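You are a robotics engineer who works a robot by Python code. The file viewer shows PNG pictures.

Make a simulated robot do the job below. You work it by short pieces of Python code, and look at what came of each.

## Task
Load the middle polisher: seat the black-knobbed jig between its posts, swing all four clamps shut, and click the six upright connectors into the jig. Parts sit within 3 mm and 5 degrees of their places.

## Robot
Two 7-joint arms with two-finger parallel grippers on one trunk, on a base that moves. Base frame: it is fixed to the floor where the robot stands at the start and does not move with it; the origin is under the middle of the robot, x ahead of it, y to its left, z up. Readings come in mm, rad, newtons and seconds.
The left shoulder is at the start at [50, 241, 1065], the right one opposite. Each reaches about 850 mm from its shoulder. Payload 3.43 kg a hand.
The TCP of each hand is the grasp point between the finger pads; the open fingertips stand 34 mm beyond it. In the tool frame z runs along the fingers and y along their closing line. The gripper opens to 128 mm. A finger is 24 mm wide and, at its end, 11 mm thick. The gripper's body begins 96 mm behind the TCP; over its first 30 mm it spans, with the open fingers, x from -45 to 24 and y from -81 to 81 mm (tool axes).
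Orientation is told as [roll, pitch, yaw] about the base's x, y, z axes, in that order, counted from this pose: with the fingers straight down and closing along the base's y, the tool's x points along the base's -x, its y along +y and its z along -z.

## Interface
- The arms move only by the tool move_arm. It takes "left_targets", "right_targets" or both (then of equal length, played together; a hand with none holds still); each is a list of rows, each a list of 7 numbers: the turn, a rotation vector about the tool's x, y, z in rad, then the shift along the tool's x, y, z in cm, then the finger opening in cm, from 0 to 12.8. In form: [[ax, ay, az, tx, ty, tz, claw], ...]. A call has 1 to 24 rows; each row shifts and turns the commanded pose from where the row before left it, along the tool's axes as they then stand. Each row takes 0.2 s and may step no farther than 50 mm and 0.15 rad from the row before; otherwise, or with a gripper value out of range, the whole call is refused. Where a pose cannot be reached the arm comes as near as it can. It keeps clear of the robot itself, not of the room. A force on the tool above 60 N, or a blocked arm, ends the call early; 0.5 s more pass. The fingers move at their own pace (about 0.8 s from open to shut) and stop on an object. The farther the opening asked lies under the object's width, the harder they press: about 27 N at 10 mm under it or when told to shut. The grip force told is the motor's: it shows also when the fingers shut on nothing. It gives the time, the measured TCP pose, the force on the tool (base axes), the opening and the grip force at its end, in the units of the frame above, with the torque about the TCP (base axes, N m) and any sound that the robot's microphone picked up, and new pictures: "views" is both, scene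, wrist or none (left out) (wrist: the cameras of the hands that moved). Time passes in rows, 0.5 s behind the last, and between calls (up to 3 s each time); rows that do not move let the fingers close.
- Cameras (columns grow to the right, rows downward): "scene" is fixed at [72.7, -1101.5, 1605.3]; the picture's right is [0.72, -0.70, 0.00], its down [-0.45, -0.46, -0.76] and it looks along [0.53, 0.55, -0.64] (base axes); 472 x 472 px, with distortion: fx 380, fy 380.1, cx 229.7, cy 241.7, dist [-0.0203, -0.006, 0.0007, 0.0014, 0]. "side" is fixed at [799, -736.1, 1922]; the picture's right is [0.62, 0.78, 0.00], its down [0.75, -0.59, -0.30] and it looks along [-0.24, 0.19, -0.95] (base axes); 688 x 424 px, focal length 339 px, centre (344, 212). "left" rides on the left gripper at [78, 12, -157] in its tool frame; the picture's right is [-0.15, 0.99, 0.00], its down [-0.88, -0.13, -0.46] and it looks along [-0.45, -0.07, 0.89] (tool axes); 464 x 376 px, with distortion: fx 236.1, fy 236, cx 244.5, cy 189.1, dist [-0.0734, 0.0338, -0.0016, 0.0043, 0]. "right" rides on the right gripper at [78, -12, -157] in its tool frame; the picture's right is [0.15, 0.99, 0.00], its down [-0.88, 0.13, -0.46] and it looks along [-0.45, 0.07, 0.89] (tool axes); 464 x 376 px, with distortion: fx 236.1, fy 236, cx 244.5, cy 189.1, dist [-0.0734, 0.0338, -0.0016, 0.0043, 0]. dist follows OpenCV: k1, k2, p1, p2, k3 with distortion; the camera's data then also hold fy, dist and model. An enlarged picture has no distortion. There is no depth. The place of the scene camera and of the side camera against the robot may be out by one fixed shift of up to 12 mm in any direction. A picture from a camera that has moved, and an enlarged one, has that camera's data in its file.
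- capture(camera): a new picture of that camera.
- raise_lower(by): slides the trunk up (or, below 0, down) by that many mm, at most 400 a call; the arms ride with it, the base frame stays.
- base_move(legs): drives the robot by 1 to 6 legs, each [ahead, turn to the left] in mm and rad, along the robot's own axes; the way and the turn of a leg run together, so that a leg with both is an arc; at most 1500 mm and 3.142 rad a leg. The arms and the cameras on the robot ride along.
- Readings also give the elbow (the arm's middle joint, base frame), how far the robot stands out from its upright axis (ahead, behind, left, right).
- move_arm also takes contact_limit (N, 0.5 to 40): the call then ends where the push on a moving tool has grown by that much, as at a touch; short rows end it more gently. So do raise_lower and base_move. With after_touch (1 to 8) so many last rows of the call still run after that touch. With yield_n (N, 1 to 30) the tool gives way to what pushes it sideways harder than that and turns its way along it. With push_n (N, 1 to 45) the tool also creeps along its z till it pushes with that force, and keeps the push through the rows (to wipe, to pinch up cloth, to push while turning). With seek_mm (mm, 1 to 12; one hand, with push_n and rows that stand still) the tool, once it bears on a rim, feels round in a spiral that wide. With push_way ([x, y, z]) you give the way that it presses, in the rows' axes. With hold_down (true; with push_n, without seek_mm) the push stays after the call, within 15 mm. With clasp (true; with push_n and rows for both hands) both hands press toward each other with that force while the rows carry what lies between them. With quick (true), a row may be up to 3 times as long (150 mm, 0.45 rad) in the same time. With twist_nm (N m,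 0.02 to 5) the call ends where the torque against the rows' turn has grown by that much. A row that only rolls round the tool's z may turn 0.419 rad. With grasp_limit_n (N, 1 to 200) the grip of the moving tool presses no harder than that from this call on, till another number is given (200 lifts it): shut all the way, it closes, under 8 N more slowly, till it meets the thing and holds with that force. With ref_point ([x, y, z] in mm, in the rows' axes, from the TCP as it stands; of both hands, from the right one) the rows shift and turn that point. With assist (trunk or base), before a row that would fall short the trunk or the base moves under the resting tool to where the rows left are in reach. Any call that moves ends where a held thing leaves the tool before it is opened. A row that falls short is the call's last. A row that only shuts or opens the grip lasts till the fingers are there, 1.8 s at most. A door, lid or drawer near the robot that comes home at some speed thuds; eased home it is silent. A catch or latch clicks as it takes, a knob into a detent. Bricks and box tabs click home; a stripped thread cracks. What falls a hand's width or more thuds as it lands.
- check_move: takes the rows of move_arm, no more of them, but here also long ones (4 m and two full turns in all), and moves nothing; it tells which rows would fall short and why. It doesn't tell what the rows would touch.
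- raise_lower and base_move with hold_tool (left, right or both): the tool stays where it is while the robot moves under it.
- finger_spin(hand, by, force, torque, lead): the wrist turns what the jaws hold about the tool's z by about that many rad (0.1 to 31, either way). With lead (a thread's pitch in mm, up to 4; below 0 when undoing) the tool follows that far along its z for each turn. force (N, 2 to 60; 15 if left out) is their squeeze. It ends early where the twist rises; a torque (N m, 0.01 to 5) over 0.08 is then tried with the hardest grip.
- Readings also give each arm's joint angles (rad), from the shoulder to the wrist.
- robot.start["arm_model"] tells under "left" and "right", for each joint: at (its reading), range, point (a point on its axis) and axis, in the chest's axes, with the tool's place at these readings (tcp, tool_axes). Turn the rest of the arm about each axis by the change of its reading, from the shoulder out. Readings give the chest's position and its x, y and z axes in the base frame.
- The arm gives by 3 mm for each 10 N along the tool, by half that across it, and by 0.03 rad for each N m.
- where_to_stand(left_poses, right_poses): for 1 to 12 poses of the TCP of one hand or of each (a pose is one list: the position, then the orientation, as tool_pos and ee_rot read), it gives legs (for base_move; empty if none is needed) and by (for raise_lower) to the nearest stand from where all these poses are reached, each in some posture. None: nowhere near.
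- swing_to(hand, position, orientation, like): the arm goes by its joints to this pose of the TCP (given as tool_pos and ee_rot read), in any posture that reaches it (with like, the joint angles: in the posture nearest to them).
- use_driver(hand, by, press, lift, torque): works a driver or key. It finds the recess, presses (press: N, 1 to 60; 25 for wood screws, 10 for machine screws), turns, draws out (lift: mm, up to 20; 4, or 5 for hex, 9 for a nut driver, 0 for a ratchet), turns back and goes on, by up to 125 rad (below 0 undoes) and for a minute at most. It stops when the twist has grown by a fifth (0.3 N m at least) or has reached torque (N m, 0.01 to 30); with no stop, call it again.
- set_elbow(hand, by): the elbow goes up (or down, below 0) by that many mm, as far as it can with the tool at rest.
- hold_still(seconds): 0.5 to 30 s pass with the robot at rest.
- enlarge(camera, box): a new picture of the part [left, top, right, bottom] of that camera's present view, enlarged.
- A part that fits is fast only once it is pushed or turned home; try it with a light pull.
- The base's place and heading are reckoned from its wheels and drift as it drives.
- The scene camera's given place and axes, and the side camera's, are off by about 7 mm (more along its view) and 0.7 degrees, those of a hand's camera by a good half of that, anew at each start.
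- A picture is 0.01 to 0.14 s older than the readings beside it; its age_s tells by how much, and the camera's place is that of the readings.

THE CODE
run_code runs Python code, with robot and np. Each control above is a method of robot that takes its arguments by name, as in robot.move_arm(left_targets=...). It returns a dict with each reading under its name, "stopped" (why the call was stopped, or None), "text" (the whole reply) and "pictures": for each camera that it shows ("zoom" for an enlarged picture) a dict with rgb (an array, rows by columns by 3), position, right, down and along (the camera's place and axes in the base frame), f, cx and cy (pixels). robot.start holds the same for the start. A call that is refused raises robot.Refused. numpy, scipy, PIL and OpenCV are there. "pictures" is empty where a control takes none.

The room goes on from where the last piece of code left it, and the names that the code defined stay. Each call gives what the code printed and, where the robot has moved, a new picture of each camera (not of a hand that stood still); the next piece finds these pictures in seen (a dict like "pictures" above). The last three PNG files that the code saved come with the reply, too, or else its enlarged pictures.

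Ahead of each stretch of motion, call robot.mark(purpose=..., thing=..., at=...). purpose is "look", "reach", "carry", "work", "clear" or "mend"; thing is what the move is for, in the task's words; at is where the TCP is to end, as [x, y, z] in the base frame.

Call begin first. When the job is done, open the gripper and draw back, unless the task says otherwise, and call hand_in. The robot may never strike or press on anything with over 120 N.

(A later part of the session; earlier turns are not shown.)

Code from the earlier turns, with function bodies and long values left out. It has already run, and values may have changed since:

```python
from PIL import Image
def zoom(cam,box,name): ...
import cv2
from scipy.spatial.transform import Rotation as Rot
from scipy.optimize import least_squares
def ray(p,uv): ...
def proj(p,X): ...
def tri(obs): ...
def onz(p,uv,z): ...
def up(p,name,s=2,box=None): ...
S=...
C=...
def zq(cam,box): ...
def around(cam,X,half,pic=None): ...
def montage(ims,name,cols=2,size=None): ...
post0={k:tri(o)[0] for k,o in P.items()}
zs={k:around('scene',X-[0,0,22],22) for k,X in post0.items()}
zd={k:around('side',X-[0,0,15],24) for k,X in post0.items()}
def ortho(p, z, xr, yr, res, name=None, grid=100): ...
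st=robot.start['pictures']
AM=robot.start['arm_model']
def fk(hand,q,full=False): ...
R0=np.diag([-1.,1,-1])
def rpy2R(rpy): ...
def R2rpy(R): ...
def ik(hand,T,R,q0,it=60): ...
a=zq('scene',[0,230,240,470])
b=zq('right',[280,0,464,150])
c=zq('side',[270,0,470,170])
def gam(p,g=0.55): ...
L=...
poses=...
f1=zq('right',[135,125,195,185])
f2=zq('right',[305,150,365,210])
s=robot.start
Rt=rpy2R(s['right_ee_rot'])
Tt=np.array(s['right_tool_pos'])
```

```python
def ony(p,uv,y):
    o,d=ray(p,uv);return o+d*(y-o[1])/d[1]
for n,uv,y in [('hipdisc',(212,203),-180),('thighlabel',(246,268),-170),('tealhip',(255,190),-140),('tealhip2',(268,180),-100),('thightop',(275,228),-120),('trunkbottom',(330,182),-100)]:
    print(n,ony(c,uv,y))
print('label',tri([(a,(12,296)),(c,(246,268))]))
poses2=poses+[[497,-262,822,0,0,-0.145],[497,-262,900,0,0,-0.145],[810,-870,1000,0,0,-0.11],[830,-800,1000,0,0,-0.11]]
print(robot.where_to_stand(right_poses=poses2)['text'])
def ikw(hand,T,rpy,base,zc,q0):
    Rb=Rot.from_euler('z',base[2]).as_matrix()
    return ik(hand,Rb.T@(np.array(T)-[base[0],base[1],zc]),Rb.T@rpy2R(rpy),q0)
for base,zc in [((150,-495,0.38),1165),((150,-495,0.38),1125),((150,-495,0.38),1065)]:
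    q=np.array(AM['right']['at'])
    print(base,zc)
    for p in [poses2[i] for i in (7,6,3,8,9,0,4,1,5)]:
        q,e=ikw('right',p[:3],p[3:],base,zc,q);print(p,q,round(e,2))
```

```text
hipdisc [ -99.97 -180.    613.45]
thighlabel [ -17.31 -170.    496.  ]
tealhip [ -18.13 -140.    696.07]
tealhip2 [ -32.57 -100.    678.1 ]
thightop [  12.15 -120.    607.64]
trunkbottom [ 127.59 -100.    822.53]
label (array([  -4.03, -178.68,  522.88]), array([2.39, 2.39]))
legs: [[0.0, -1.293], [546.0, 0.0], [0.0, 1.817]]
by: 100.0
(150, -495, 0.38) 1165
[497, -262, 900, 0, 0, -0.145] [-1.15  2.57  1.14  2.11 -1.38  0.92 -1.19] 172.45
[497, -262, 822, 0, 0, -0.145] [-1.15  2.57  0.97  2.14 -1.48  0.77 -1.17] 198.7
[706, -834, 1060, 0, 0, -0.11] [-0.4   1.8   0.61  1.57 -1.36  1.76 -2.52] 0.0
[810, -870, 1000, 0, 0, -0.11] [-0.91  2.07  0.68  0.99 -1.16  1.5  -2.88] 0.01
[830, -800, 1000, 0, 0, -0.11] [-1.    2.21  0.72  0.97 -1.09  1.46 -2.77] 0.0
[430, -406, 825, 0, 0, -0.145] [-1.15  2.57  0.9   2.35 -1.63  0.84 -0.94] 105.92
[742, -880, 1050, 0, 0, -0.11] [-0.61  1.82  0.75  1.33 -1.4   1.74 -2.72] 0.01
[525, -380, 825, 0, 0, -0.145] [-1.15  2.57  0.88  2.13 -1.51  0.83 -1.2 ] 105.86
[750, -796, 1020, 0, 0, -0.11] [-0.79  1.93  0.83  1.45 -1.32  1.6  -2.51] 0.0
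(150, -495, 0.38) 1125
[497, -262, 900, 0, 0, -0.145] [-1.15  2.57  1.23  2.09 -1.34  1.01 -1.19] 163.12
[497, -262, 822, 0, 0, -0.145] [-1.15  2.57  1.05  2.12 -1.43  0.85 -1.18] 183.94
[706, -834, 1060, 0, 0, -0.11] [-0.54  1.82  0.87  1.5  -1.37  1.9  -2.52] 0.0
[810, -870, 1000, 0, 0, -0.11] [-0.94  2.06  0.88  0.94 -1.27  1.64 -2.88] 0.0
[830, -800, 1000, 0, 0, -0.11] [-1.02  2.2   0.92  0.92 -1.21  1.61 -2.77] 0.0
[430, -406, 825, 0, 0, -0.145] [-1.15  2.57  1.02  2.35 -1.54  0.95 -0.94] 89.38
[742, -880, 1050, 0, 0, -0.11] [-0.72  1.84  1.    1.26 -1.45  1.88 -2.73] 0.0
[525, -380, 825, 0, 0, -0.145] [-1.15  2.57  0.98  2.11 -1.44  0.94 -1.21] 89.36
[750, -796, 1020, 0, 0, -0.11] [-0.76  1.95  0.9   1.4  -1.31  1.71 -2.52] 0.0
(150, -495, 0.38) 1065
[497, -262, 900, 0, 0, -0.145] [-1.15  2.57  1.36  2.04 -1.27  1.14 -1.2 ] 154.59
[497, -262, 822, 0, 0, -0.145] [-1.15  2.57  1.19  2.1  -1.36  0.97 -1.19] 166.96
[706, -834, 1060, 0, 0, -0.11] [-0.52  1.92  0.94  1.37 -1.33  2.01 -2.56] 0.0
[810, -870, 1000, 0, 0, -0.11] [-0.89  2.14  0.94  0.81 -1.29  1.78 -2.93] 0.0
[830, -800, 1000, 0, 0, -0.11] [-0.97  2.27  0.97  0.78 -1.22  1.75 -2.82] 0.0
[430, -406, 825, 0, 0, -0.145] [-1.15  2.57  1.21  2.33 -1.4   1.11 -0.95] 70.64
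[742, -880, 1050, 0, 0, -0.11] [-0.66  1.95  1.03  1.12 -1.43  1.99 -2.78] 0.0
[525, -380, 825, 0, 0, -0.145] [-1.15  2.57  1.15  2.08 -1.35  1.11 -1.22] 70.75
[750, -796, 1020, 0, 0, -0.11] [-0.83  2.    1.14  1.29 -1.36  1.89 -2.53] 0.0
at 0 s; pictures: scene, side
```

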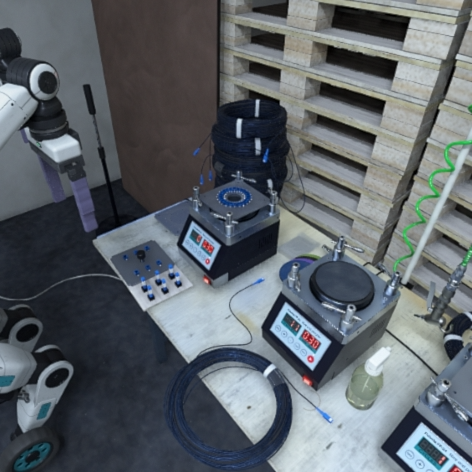

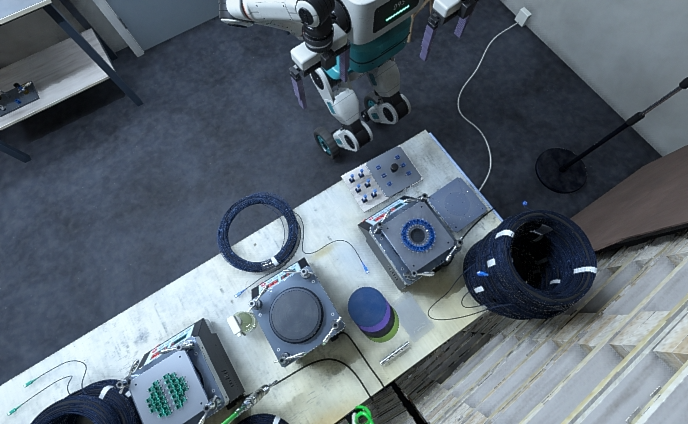

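```python
rng=np.random.default_rng(0)
lo,hi=np.array(AM['right']['range']).T
def elbow_w(hand,q,base,zc):
    _,_,pts,_=fk(hand,q,True);return Rot.from_euler('z',base[2]).apply(pts[3])+[base[0],base[1],zc]
for base,zc in [((150,-495,0.38),1165),((150,-510,0.5),1165),((160,-470,0.25),1165)]:
    q=np.array([1.6,0.3,-1.3,1.5,-1.3,1.5,-1.5])
    print(base,zc)
    for p in [poses2[i] for i in (7,6,3,8,9,0,4,1,5)]+[[497,-262,1060,0,0,-0.145],[430,-406,1040,0,0,-0.145]]:
        q,e=ikw('right',p[:3],p[3:],base,zc,q);print(p,q,round(e,2),fk('right',q,True)[2][3])
```

```text
(150, -495, 0.38) 1165
[497, -262, 900, 0, 0, -0.145] [ 1.54 -0.04 -1.63  1.43 -1.59  1.51 -1.15] 0.0 [ 358.64 -208.21  -10.1 ]
[497, -262, 822, 0, 0, -0.145] [ 1.42 -0.06 -1.73  1.37 -1.69  1.39 -1.16] 0.0 [ 353.96 -202.57  -50.69]
[706, -834, 1060, 0, 0, -0.11] [ 1.8   1.42 -1.42  1.57 -1.53  1.95 -2.49] 0.0 [ 112.96 -544.78   18.09]
[810, -870, 1000, 0, 0, -0.11] [ 1.69  1.17 -1.49  0.99 -1.64  1.75 -2.84] 0.0 [ 187.27 -519.21   17.89]
[830, -800, 1000, 0, 0, -0.11] [ 1.68  1.03 -1.49  0.97 -1.62  1.74 -2.71] 0.0 [ 224.49 -497.31   20.28]
[430, -406, 825, 0, 0, -0.145] [ 1.17  0.32 -1.58  2.08 -1.96  1.64 -0.87] 0.0 [ 327.17 -319.69 -116.04]
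[742, -880, 1050, 0, 0, -0.11] [ 1.6   1.37 -1.2   1.33 -1.67  1.96 -2.71] 0.0 [ 130.08 -541.11    9.52]
[525, -380, 825, 0, 0, -0.145] [ 1.09  0.33 -1.37  1.79 -2.    1.7  -1.23] 0.0 [ 318.15 -322.51 -133.92]
[750, -796, 1020, 0, 0, -0.11] [ 1.38  1.25 -1.03  1.45 -1.68  1.92 -2.48] 0.0 [ 164.09 -529.84  -11.01]
[497, -262, 1060, 0, 0, -0.145] [ 1.73 -0.08 -1.33  1.33 -1.47  1.83 -1.17] 0.0 [ 352.97 -197.08   52.13]
[430, -406, 1040, 0, 0, -0.145] [ 1.67  0.27 -1.27  2.07 -1.33  1.81 -0.78] 0.0 [ 351.44 -306.53   36.29]
(150, -510, 0.5) 1165
[497, -262, 900, 0, 0, -0.145] [ 1.54  0.07 -1.62  1.49 -1.6   1.51 -1.07] 0.0 [ 360.35 -242.19  -11.62]
[497, -262, 822, 0, 0, -0.145] [ 1.41  0.05 -1.72  1.43 -1.71  1.4  -1.09] 0.0 [ 356.17 -236.54  -51.84]
[706, -834, 1060, 0, 0, -0.11] [ 1.77  1.6  -1.35  1.67 -1.53  2.   -2.46] 0.0 [  58.95 -551.57    6.47]
[810, -870, 1000, 0, 0, -0.11] [ 1.66  1.38 -1.44  1.15 -1.65  1.78 -2.78] 0.0 [ 126.46 -542.05    9.76]
[830, -800, 1000, 0, 0, -0.11] [ 1.65  1.24 -1.44  1.14 -1.64  1.77 -2.64] 0.0 [ 167.49 -528.42   12.32]
[430, -406, 825, 0, 0, -0.145] [ 1.13  0.4  -1.53  2.12 -1.99  1.67 -0.8 ] 0.01 [ 315.69 -342.23 -125.12]
[742, -880, 1050, 0, 0, -0.11] [ 1.53  1.57 -1.13  1.44 -1.62  1.96 -2.67] 0.0 [  69.65 -551.05    7.7 ]
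[525, -380, 825, 0, 0, -0.145] [ 1.11  0.44 -1.38  1.86 -1.98  1.67 -1.14] 0.01 [ 310.55 -354.51 -125.41]
[750, -796, 1020, 0, 0, -0.11] [ 1.38  1.46 -1.07  1.57 -1.59  1.88 -2.43] 0.0 [ 103.13 -547.19   -0.41]
[497, -262, 1060, 0, 0, -0.145] [ 1.76  0.04 -1.39  1.4  -1.41  1.79 -1.1 ] 0.01 [ 354.01 -233.26   62.96]
[430, -406, 1040, 0, 0, -0.145] [ 1.74  0.37 -1.33  2.11 -1.28  1.74 -0.71] 0.0 [ 340.95 -334.87   55.02]
(160, -470, 0.25) 1165
[497, -262, 900, 0, 0, -0.145] [ 1.55 -0.13 -1.64  1.43 -1.59  1.5  -1.19] 0.0 [ 354.53 -180.92   -8.74]
[497, -262, 822, 0, 0, -0.145] [ 1.42 -0.15 -1.75  1.37 -1.69  1.39 -1.2 ] 0.0 [ 349.49 -175.59  -49.49]
[706, -834, 1060, 0, 0, -0.11] [ 1.84  1.26 -1.49  1.47 -1.52  1.91 -2.56] 0.0 [ 158.6  -530.48   31.2 ]
[810, -870, 1000, 0, 0, -0.11] [ 1.71  0.97 -1.56  0.82 -1.6   1.72 -2.93] 0.0 [ 240.2  -485.21   27.07]
[830, -800, 1000, 0, 0, -0.11] [ 1.7   0.83 -1.55  0.81 -1.59  1.71 -2.81] 0.0 [ 271.19 -457.29   28.83]
[430, -406, 825, 0, 0, -0.145] [ 1.18  0.26 -1.6   2.08 -1.97  1.64 -0.93] 0.0 [ 331.77 -300.25 -116.5 ]
[742, -880, 1050, 0, 0, -0.11] [ 1.64  1.19 -1.25  1.21 -1.69  1.94 -2.78] 0.0 [ 181.55 -522.1    15.61]
[525, -380, 825, 0, 0, -0.145] [ 1.09  0.24 -1.39  1.77 -2.02  1.71 -1.29] 0.0 [ 322.65 -297.09 -137.81]
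[750, -796, 1020, 0, 0, -0.11] [ 1.43  1.08 -1.05  1.35 -1.73  1.94 -2.56] 0.0 [ 212.35 -505.63  -13.06]
[497, -262, 1060, 0, 0, -0.145] [ 1.7  -0.18 -1.28  1.33 -1.51  1.86 -1.21] 0.01 [ 348.61 -168.23   44.23]
[430, -406, 1040, 0, 0, -0.145] [ 1.62  0.19 -1.23  2.07 -1.35  1.86 -0.83] 0.0 [ 357.21 -280.81   22.41]
at 0 s; pictures: none, as the robot has not moved
```

```python
robot.mark(purpose="reach",thing="black-knobbed jig",at=[497,-262,822])
r=robot.base_move(legs=[[0,-1.571],[381,0],[219,1.901]])
print(r['text'])
```

```text
time_s: 10.7
left_tool_pos: [498.5, -402.2, 1143.2]
left_ee_rot: [-0.004, -0.001, 0.348]
left_contact_force: [0.5, -0.3, 0.3]
left_moment: [-0.01, 0.0, -0.03]
left_gripper_width: 127.9
left_finger_force: 0.0
left_joint angles: [2.168, 0.003, -1.29, 1.183, -1.072, 2.009, -1.759]
left_elbow: [348.8, -183.0, 1244.8]
right_tool_pos: [554.9, -782.4, 1163.4]
right_ee_rot: [0.001, 0.001, 0.345]
right_contact_force: [0.3, 0.8, -0.5]
right_moment: [0.0, 0.0, 0.01]
right_gripper_width: 128.0
right_finger_force: 0.0
right_joint angles: [0.154, 2.224, 0.414, 1.62, -0.813, 2.011, -2.824]
right_elbow: [335.4, -934.0, 1261.8]
trunk travel left (down, up): [-236.0, 165.0]
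robot x, y, heading: [137.1, -499.1, 0.343]
stands out: [416.0, 280.0, 296.0, 552.0]
chest position: [136.6, -493.7, 1064.1]
chest axes: [[0.9408, 0.3391, -0.0003], [-0.3391, 0.9408, -0.0001], [0.0002, 0.0002, 1.0]]
cut short: leg 3
at 11 s; pictures: scene, right, left, side
```

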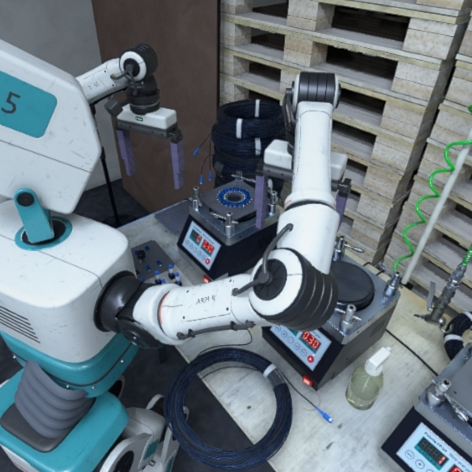

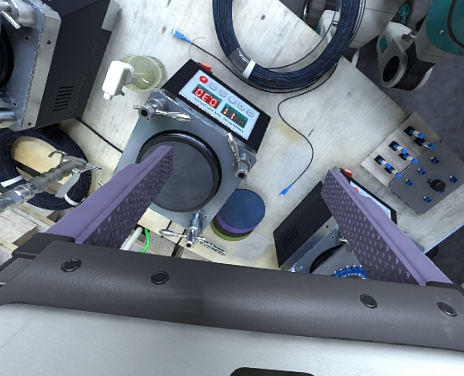

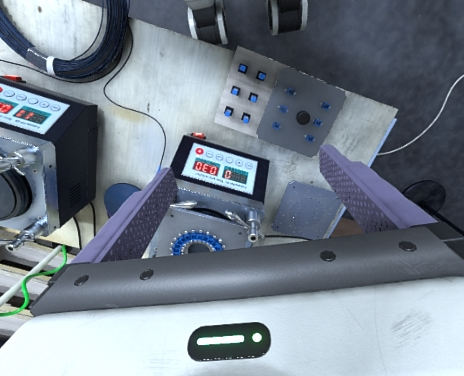

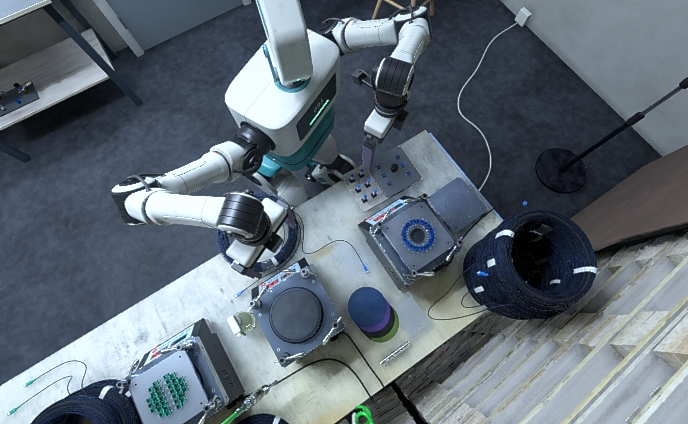

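```python
print(r['stopped'],[k for k in r.keys()])
rA=r; seenA=dict(seen)
d=np.abs(seen['side']['rgb'].astype(int)-st['side']['rgb'].astype(int)).sum(2)
Image.fromarray(np.clip(d*2,0,255).astype(np.uint8)).save('diff.png')
A1=zq('right',[100,80,280,260]);A2=zq('left',[215,45,350,160])
up(A1,'A1',2.5);up(A2,'A2',2.5)
```

```text
None ['stopped', 'text', 'time_s', 'left_tool_pos', 'left_ee_rot', 'left_contact_force', 'left_moment', 'left_gripper_width', 'left_finger_force', 'left_joint angles', 'left_elbow', 'right_tool_pos', 'right_ee_rot', 'right_contact_force', 'right_moment', 'right_gripper_width', 'right_finger_force', 'right_joint angles', 'right_elbow', 'trunk travel left (down, up)', 'robot x, y, heading', 'stands out', 'chest position', 'chest axes', 'cut short', 'pictures']
at 11 s; pictures: diff.png, A1.png, A2.png
```

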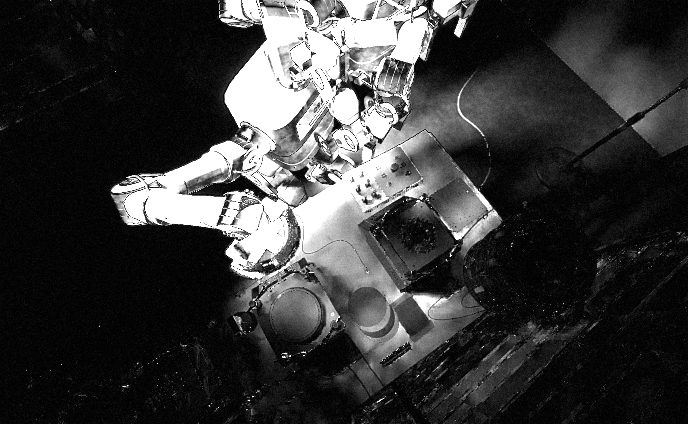

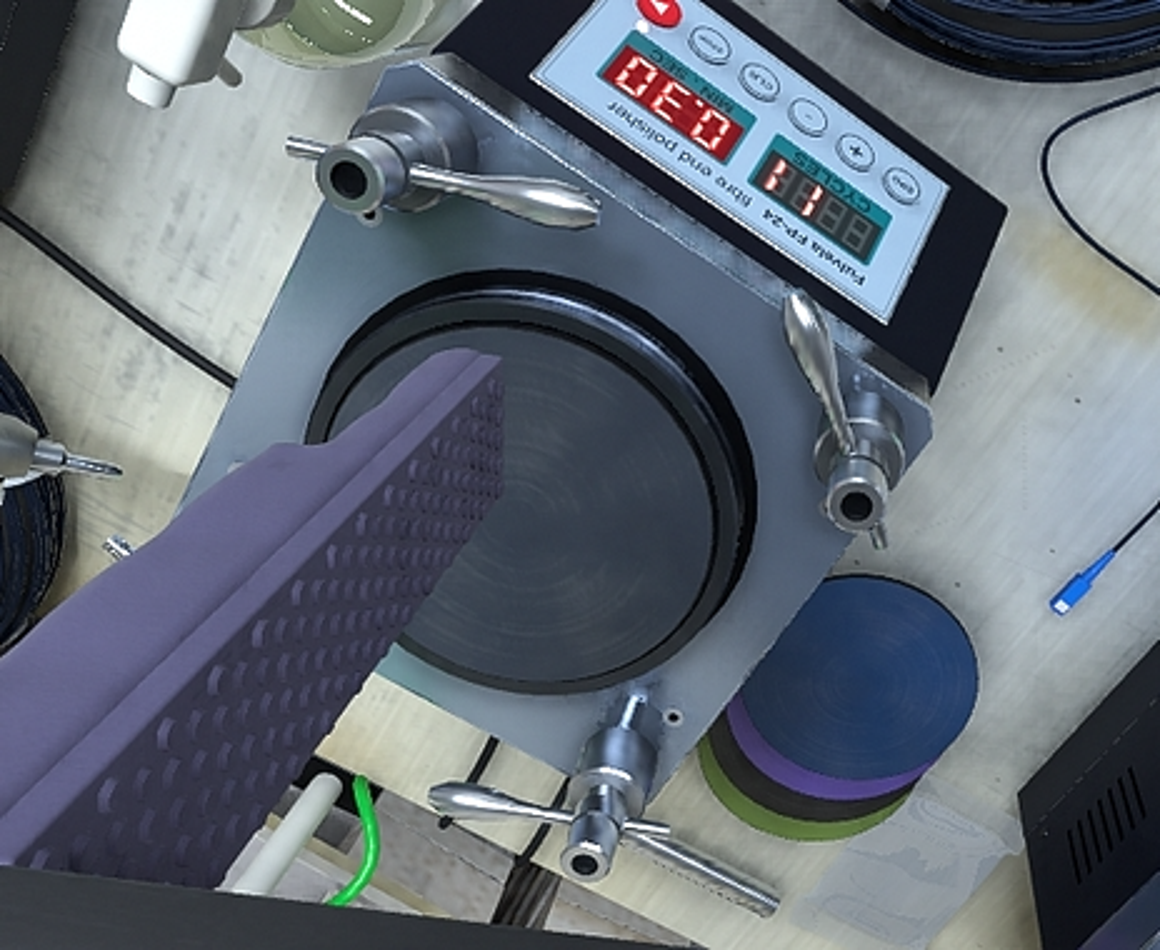

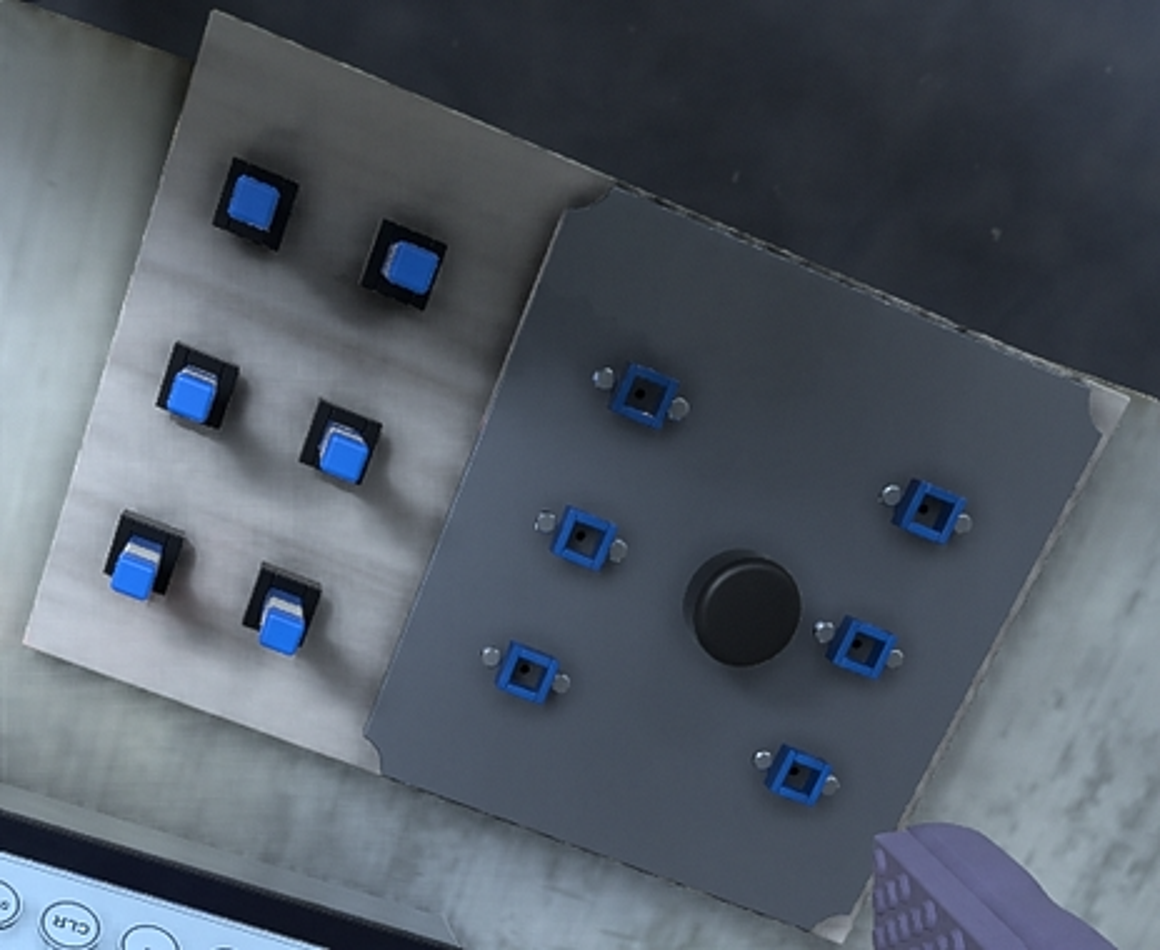

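```python
print(rA['cut short'])
sock0={k:tri(o)[0] for k,o in S.items()};con0={k:tri(o[2:])[0] for k,o in C.items()}
def U(u,v,s=2.5): return ((u+0.5)/s-0.5,(v+0.5)/s-0.5)
for k,uv in dict(nearR=(348,179),nearL=(855,506),farL=(585,862)).items(): print(k,onz(A1,U(*uv),992),post0[k])
for k,uv in dict(c_nearR=(254,203),c_nearL=(413,270),c_midR=(191,402),c_midL=(344,461),c_farR=(133,580),c_farL=(282,634)).items(): print(k,onz(A2,U(*uv),809),con0[k])
for k,uv in dict(s_nearR=(648,397),s_nearL=(936,514),s_farR=(529,676),s_farL=(802,779)).items(): print(k,onz(A2,U(*uv),775),sock0[k])
def hires(cam='right',box=(0,0,464,300),scale=5.0):
    # mosaic of enlargements as one undistorted pinhole picture
    W,H={'right':(464,376),'left':(464,376),'scene':(472,472),'side':(688,424)}[cam]
    tw,th=W/scale,H/scale
    nx=max(1,int(np.ceil((box[2]-box[0]-tw)/(tw*0.85)))+1);ny=max(1,int(np.ceil((box[3]-box[1]-th)/(th*0.85)))+1)
    tiles=[zq(cam,[x,y,x+tw,y+th]) for y in np.linspace(box[1],max(box[1],box[3]-th),ny) for x in np.linspace(box[0],max(box[0],box[2]-tw),nx)]
    F=st[cam]['f']*scale
    ext=np.array([[(0-t['cx'])/t['f'],(0-t['cy'])/t['f'],(t['rgb'].shape[1]-1-t['cx'])/t['f'],(t['rgb'].shape[0]-1-t['cy'])/t['f']] for t in tiles])*F
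    cx,cy=-np.floor(ext[:,0].min()),-np.floor(ext[:,1].min());w,h=int(ext[:,2].max()+cx)+1,int(ext[:,3].max()+cy)+1
    acc=np.zeros((h,w,3),np.float32);ws=np.zeros((h,w),np.float32)
    for t in tiles:
        k=F/t['f'];M=np.array([[k,0,cx-k*t['cx']],[0,k,cy-k*t['cy']]])
        m=np.zeros(t['rgb'].shape[:2],np.float32);m[2:-2,2:-2]=1
        mm=cv2.warpAffine(m,M,(w,h));acc+=cv2.warpAffine(t['rgb'].astype(np.float32),M,(w,h),flags=cv2.INTER_CUBIC)*mm[...,None];ws+=mm
    out={k:tiles[0][k] for k in('position','right','down','along')}
    out.update(rgb=np.clip(acc/np.maximum(ws,1e-3)[...,None],0,255).astype(np.uint8),f=F,cx=cx,cy=cy)
    return out
import time
t0=time.time()
HA=hires('right',(90,20,464,275));print(time.time()-t0,HA['rgb'].shape,{k:v for k,v in HA.items() if k!='rgb'})
print({k:v for k,v in seenA['right'].items() if k!='rgb'})
Image.fromarray(HA['rgb']).save('HA.png')
```

```text
leg 3
nearR [ 596.15 -915.87  992.  ] [ 615.24 -904.68  988.7 ]
nearL [ 615.9  -755.14  992.  ] [ 632.82 -744.34  990.52]
farL [ 780.31 -774.8   992.  ] [ 796.66 -763.01  991.2 ]
c_nearR [ 419.96 -423.5   809.  ] [ 431.49 -406.73  808.29]
c_nearL [ 426.27 -384.41  809.  ] [ 437.34 -367.04  809.17]
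c_midR [ 464.62 -430.16  809.  ] [ 475.88 -413.32  809.05]
c_midL [ 470.39 -391.24  809.  ] [ 481.75 -373.93  809.09]
c_farR [ 508.15 -437.05  809.  ] [ 520.69 -419.76  808.79]
c_farL [ 513.74 -397.83  809.  ] [ 526.03 -380.48  809.14]
s_nearR [ 443.24 -316.13  775.  ] [ 453.46 -298.74  775.58]
s_nearL [ 455.77 -233.56  775.  ] [ 465.61 -215.36  776.77]
s_farR [ 517.75 -327.87  775.  ] [ 529.15 -308.97  773.27]
s_farL [ 530.27 -245.42  775.  ] [ 541.36 -225.05  774.51]
7.6002490520477295 (1338, 1942, 3) {'position': array([ 486.2, -818.8, 1319.7]), 'right': array([-0.47,  0.88,  0.  ]), 'down': array([0.78, 0.42, 0.46]), 'along': array([ 0.4 ,  0.22, -0.89]), 'f': 1180.5, 'cx': np.float64(813.0), 'cy': np.float64(884.0)}
{'position': array([ 486.2, -818.8, 1319.7]), 'right': array([-0.47,  0.88,  0.  ]), 'down': array([0.78, 0.42, 0.46]), 'along': array([ 0.4 ,  0.22, -0.89]), 'f': 236.1, 'cx': 244.5, 'cy': 189.1, 'fy': 236.0, 'dist': array([-0.07,  0.03, -0.  ,  0.  ,  0.  ]), 'model': 'radial', 'age_s': 0.035}
at 11 s; pictures: HA.png
```

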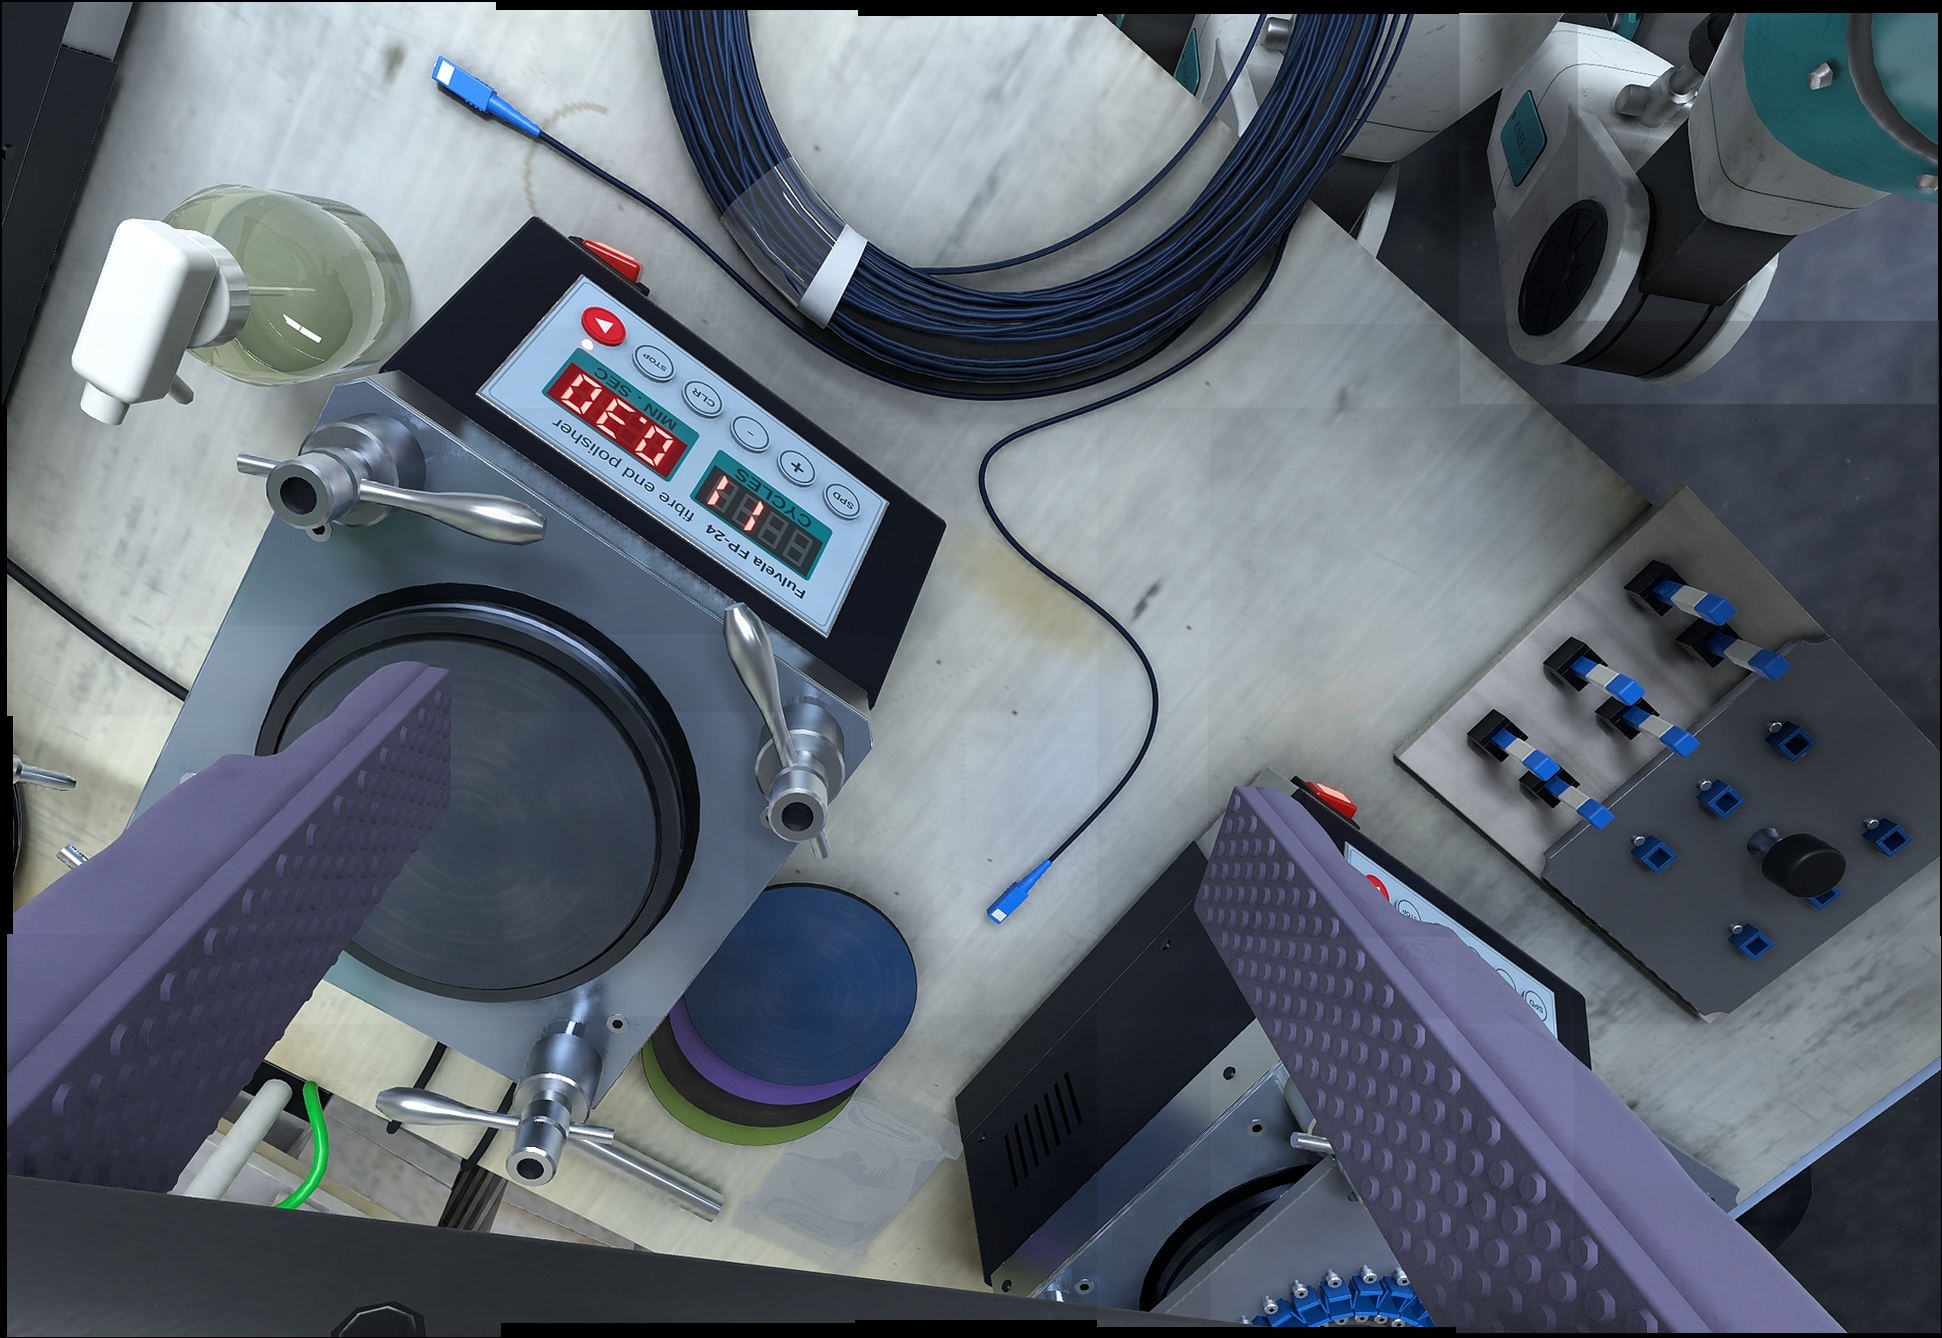

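```python
LA=hires('left',(210,40,352,165));LA2=hires('left',(0,90,110,260))
log=[(robot.start,st['right']),(rA,seenA['right'])]
robot.mark(purpose="reach",thing="black-knobbed jig",at=[486,-280,822])
r=robot.raise_lower(by=100);rB=r
print(r['text'])
HB=hires('right',(90,20,464,275));LB=hires('left',(200,30,352,160))
log.append((rB,HB))
Image.fromarray(HB['rgb']).save('HB.png')
np.set_printoptions(precision=4)
for rr,p in log:
    Rt=rpy2R(rr['right_ee_rot']);print(Rt.T@(p['position']-np.array(rr['right_tool_pos'])),(np.array([p['right'],p['down'],p['along']])@Rt).ravel())
print({k:v for k,v in HA.items() if k!='rgb'});print({k:v for k,v in HB.items() if k!='rgb'})
```

```text
time_s: 12.5
left_tool_pos: [498.5, -404.2, 1243.8]
left_ee_rot: [-0.002, -0.001, 0.348]
left_contact_force: [-0.1, 0.3, 0.2]
left_moment: [0.02, -0.02, 0.0]
left_gripper_width: 127.9
left_finger_force: 0.1
left_joint angles: [2.164, 0.003, -1.29, 1.187, -1.073, 2.009, -1.758]
left_elbow: [348.2, -180.8, 1340.7]
right_tool_pos: [554.6, -784.0, 1263.3]
right_ee_rot: [0.001, -0.001, 0.345]
right_contact_force: [0.1, -0.1, -0.1]
right_moment: [0.03, 0.01, 0.02]
right_gripper_width: 128.0
right_finger_force: 0.1
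right_joint angles: [0.155, 2.22, 0.414, 1.623, -0.815, 2.011, -2.822]
right_elbow: [335.5, -935.3, 1357.1]
trunk travel left (down, up): [-336.0, 65.0]
robot x, y, heading: [137.0, -499.2, 0.343]
stands out: [416.0, 280.0, 296.0, 553.0]
chest position: [136.4, -493.8, 1165.5]
chest axes: [[0.941, 0.3384, -0.0002], [-0.3384, 0.941, 0.0001], [0.0002, 0.0, 1.0]]
[  76.901   -11.6072 -156.482 ] [ 0.1461  0.9892  0.0036 -0.8794  0.1315 -0.4577 -0.4531  0.0639  0.8892]
[  77.1185  -10.8648 -156.2339] [ 0.1476  0.989   0.0011 -0.8799  0.1318 -0.4564 -0.4516  0.0664  0.8897]
[  78.0626  -10.5186 -156.8887] [ 0.1466  0.9892 -0.0016 -0.8809  0.1299 -0.4551 -0.45    0.0681  0.8904]
{'position': array([ 486.2, -818.8, 1319.7]), 'right': array([-0.4734,  0.8808,  0.    ]), 'down': array([0.7841, 0.4213, 0.4557]), 'along': array([ 0.4014,  0.2158, -0.8901]), 'f': 1180.5, 'cx': np.float64(813.0), 'cy': np.float64(884.0)}
{'position': array([ 484.6, -820.5, 1420.1]), 'right': array([-0.4725,  0.8813,  0.0024]), 'down': array([0.7848, 0.4196, 0.4561]), 'along': array([ 0.401 ,  0.2174, -0.8899]), 'f': 1180.5, 'cx': np.float64(813.0), 'cy': np.float64(884.0)}
at 12 s; pictures: scene, right, left, side, HB.png
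```

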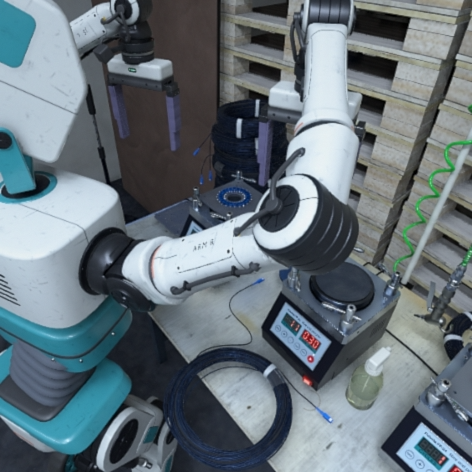

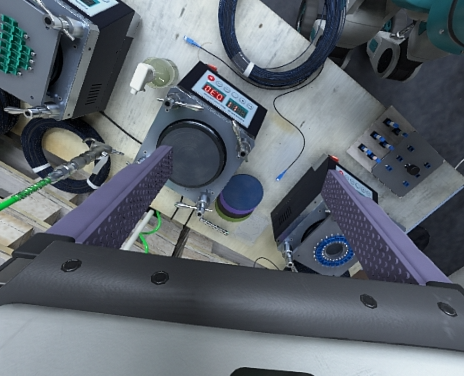

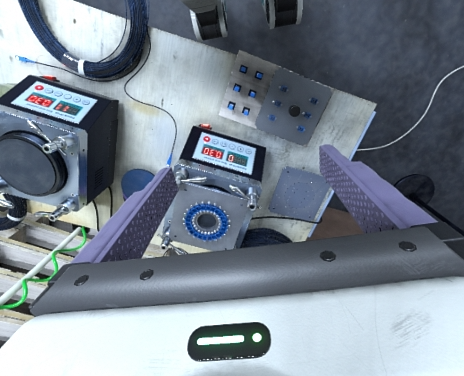

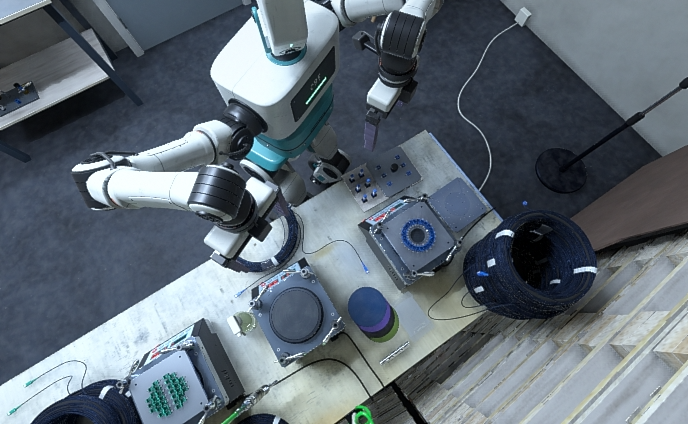

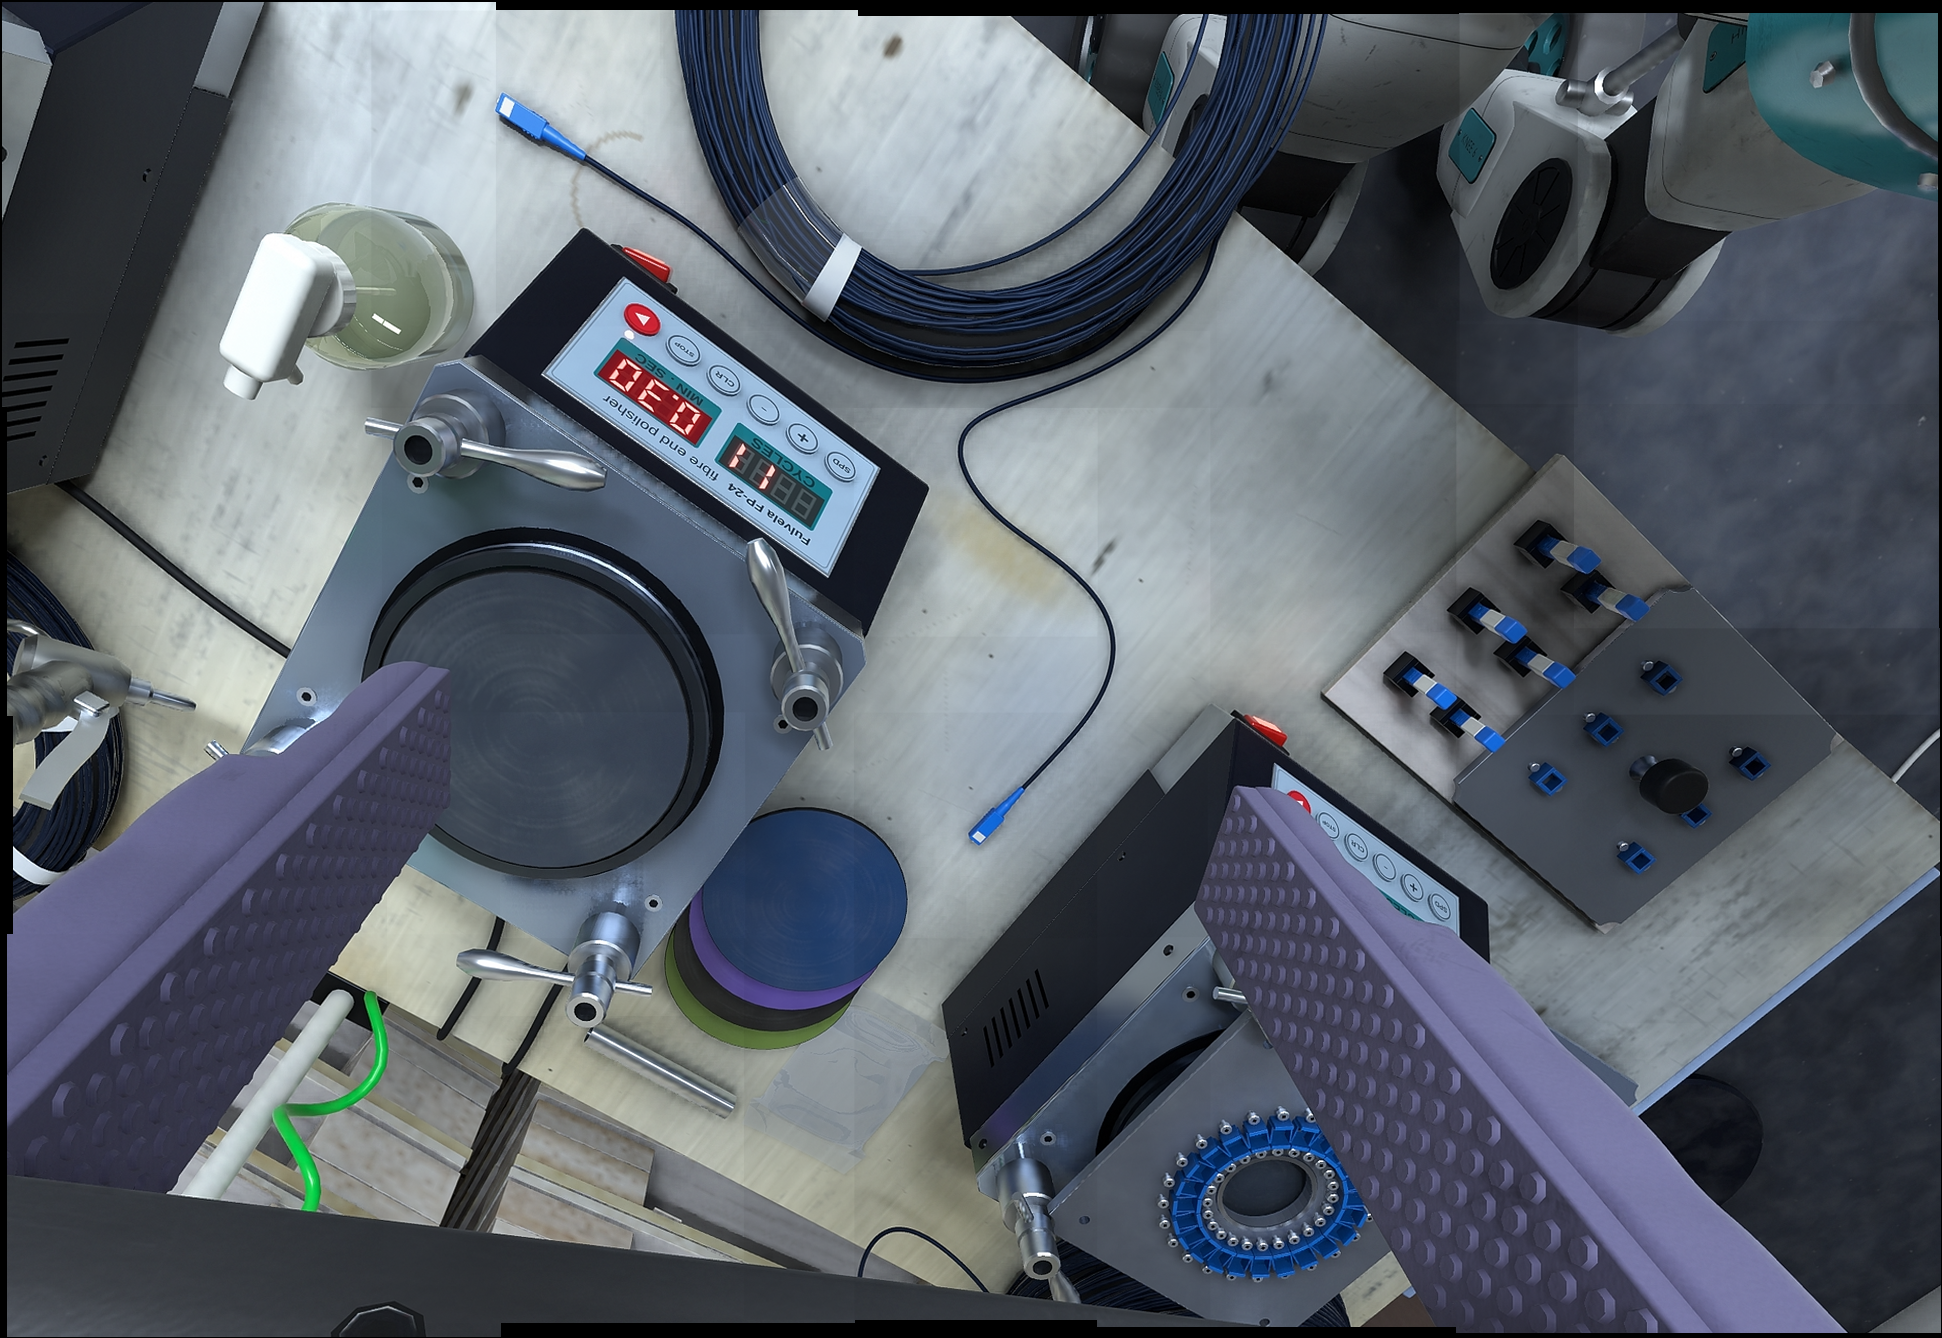

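```python
from scipy.interpolate import CubicSpline, PchipInterpolator
from scipy.spatial.transform import Slerp
np.set_printoptions(precision=3)
cur=rB
def pose(hand,rr=None):
    rr=rr or cur
    return np.array(rr[hand+'_tool_pos'],float),rpy2R(rr[hand+'_ee_rot'])
def Ryaw(y): return rpy2R([0,0,y])
def rows_from(p0,Ra,Ps,Rs,ws):
    rows=[];p=np.array(p0,float);R=Ra
    for pn,Rn,w in zip(Ps,Rs,ws):
        rows.append([*map(float,Rot.from_matrix(R.T@Rn).as_rotvec()),*map(float,R.T@(np.array(pn)-p)/10),float(w)/10]);p=np.array(pn,float);R=Rn
    return rows
def rounded(pts,rad):
    pts=[np.array(p,float) for p in pts];out=[pts[0]]
    rad=np.broadcast_to(rad,(max(len(pts)-2,1),))
    for i in range(1,len(pts)-1):
        a,b,c=pts[i-1],pts[i],pts[i+1];la,lc=np.linalg.norm(a-b),np.linalg.norm(c-b)
        ra=min(rad[i-1],la*(0.5 if i>1 else 0.9));rc=min(rad[i-1],lc*(0.5 if i<len(pts)-2 else 0.9))
        s=b+(a-b)/la*ra;e=b+(c-b)/lc*rc
        out+=[(1-t)**2*s+2*t*(1-t)*b+t*t*e for t in np.linspace(0,1,20)]
    out.append(pts[-1]);return np.array(out)
def ease(n,ramp=0.3):
    t=np.linspace(0,1,1001);v=np.minimum(1,np.minimum(t,1-t)/ramp);s=np.cumsum(v);s/=s[-1]
    return np.interp(np.arange(1,n+1)/n,t,s)
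def plan(hand,pts,Rend=None,w=None,n=12,rad=60,start=None,w0=None,turn=(0,1),wspan=(0,1),ramp=0.3):
    p0,Ra=start or pose(hand)
    Rend=Ra if Rend is None else Rend
    w0=cur[hand+'_gripper_width'] if w0 is None else w0
    w0=min(w0,128);w=w0 if w is None else w
    c=rounded([p0]+list(pts),rad);L=np.r_[0,np.cumsum(np.linalg.norm(np.diff(c,axis=0),axis=1))]+np.arange(len(c))*1e-9
    s=ease(n,ramp)
    Ps=np.stack([np.interp(s*L[-1],L,c[:,k]) for k in range(3)],1)
    sl=Slerp([0,1],Rot.from_matrix([Ra,Rend]))
    Rs=sl(np.clip((s-turn[0])/(turn[1]-turn[0]),0,1)).as_matrix()
    ws=w0+(w-w0)*np.clip((s-wspan[0])/(wspan[1]-wspan[0]),0,1)
    plan.Ps=Ps
    return rows_from(p0,Ra,Ps,Rs,ws)
rl=plan('left',[[430,-230,1230],[235,-85,1200]],Ryaw(1.0),n=14,rad=120)
rr_=plan('right',[[500,-480,1100],[478,-292,930]],Ryaw(-0.15),w=56,n=16,rad=150)
print(robot.check_move(left_targets=rl)['text'])
print(robot.check_move(right_targets=rr_)['text'])
rl2=rl+[[0,0,0,0,0,0,rl[-1][6]]]*2
print(robot.check_move(left_targets=rl2,right_targets=rr_)['text'])
base=(136.5,-493.8,0.3455);zc=1165
q0=np.array(cur['right_joint angles'])
q1,e=ikw('right',[478,-292,930],[0,0,-0.15],base,zc,np.array([1.54,0,-1.55,1.43,-1.59,1.51,-1.15]));print(q1,e)
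def fkw(hand,q):
    t,R=fk(hand,q);Rb=Rot.from_euler('z',base[2]).as_matrix();return Rb@t+[base[0],base[1],zc],Rb@R
for s in np.linspace(0,1,11):
    t,R=fkw('right',q0+(q1-q0)*s);print(t,R2rpy(R))
```

```text
left hand would fall short: row 12, 13, 14 (row 12: joint 1, 6 at its end (1 is at the shoulder); short by 25.0 mm and 0.035 rad; another posture of the arm reaches the last pose; with assist the robot looks for a place from which the rows are in reach)
right hand would fall short: row 9, 10, 11, 12, 13, 14, 15, 16 (row 9: the arm would meet the other arm; short by 53.0 mm and 0.035 rad; another posture of the arm reaches the last pose; with assist the robot looks for a place from which the rows are in reach)
left hand would fall short: row 12, 13, 14, 15, 16 (row 12: joint 1, 6 at its end (1 is at the shoulder); short by 26.0 mm and 0.035 rad; another posture of the arm reaches the last pose; with assist the robot looks for a place from which the rows are in reach)
right hand would fall short: row 10, 11, 12, 13, 14, 15, 16 (row 10: joint 2 at its end (1 is at the shoulder); short by 44.0 mm and 0.035 rad; another posture of the arm reaches the last pose; with assist the robot looks for a place from which the rows are in reach)
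[ 1.57   0.012 -1.567  1.551 -1.572  1.574 -1.107] 8.008796211091849e-05
[ 553.887 -783.033 1263.575] [0.    0.    0.346]
[ 575.653 -821.564 1210.203] [0.189 0.009 0.082]
[ 598.269 -826.641 1144.586] [ 0.342  0.113 -0.104]
[ 620.067 -795.511 1079.226] [ 0.434  0.261 -0.208]
[ 636.055 -732.433 1024.948] [ 0.464  0.405 -0.248]
[ 640.041 -647.396  987.649] [ 0.437  0.512 -0.252]
[ 627.551 -553.464  967.016] [ 0.36   0.558 -0.244]
[ 598.329 -463.541  957.613] [ 0.253  0.529 -0.233]
[ 557.333 -387.496  951.809] [ 0.143  0.421 -0.216]
[ 513.703 -330.365  943.323] [ 0.054  0.24  -0.188]
[ 478. -292.  930.] [-0.    0.   -0.15]
at 12 s; pictures: scene, side
```

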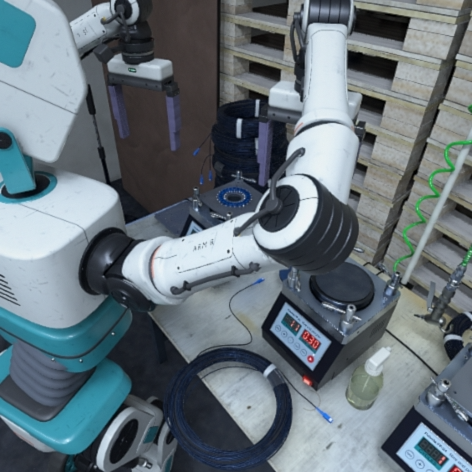

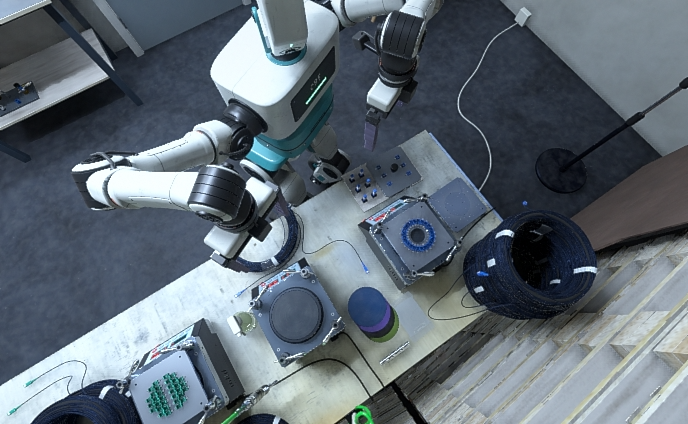

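```python
rl=plan('left',[[430,-210,1200],[255,-45,1110]],Ryaw(0.9),n=14,rad=120)
print(robot.check_move(left_targets=rl)['text'])
W1=[485,-400,1110]
q1,e=ikw('right',W1,[0,0,-0.1],base,zc,np.array([1.7,0.3,-1.45,1.8,-1.45,1.8,-1.15]));print(q1,e)
for s in np.linspace(0,1,11):
    t,R=fkw('right',q0+(q1-q0)*s);print(t,R2rpy(R))
```

```text
left hand would fall short: row 13, 14 (row 13: joint 1, 6 at its end (1 is at the shoulder); short by 14.0 mm and 0.017 rad; another posture of the arm reaches the last pose; with assist the robot looks for a place from which the rows are in reach)
[ 1.835  0.297 -1.271  1.774 -1.233  1.876 -1.128] 0.00010307599215931335
[ 553.887 -783.033 1263.575] [0.    0.    0.346]
[ 559.712 -815.051 1227.162] [ 0.172 -0.006  0.126]
[ 570.194 -819.735 1184.13 ] [ 0.327  0.062 -0.025]
[ 584.227 -796.887 1144.239] [ 0.442  0.167 -0.102]
[ 597.522 -750.44  1115.081] [ 0.508  0.276 -0.118]
[ 604.367 -687.46  1100.138] [ 0.521  0.362 -0.097]
[ 599.881 -616.636 1098.201] [ 0.48   0.408 -0.068]
[ 582.033 -546.607 1104.283] [ 0.388  0.402 -0.053]
[ 552.749 -484.502 1111.681] [ 0.26   0.335 -0.057]
[ 517.732 -434.998 1114.526] [ 0.122  0.201 -0.076]
[ 485. -400. 1110.] [ 0.  -0.  -0.1]
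at 12 s; pictures: scene, side
```

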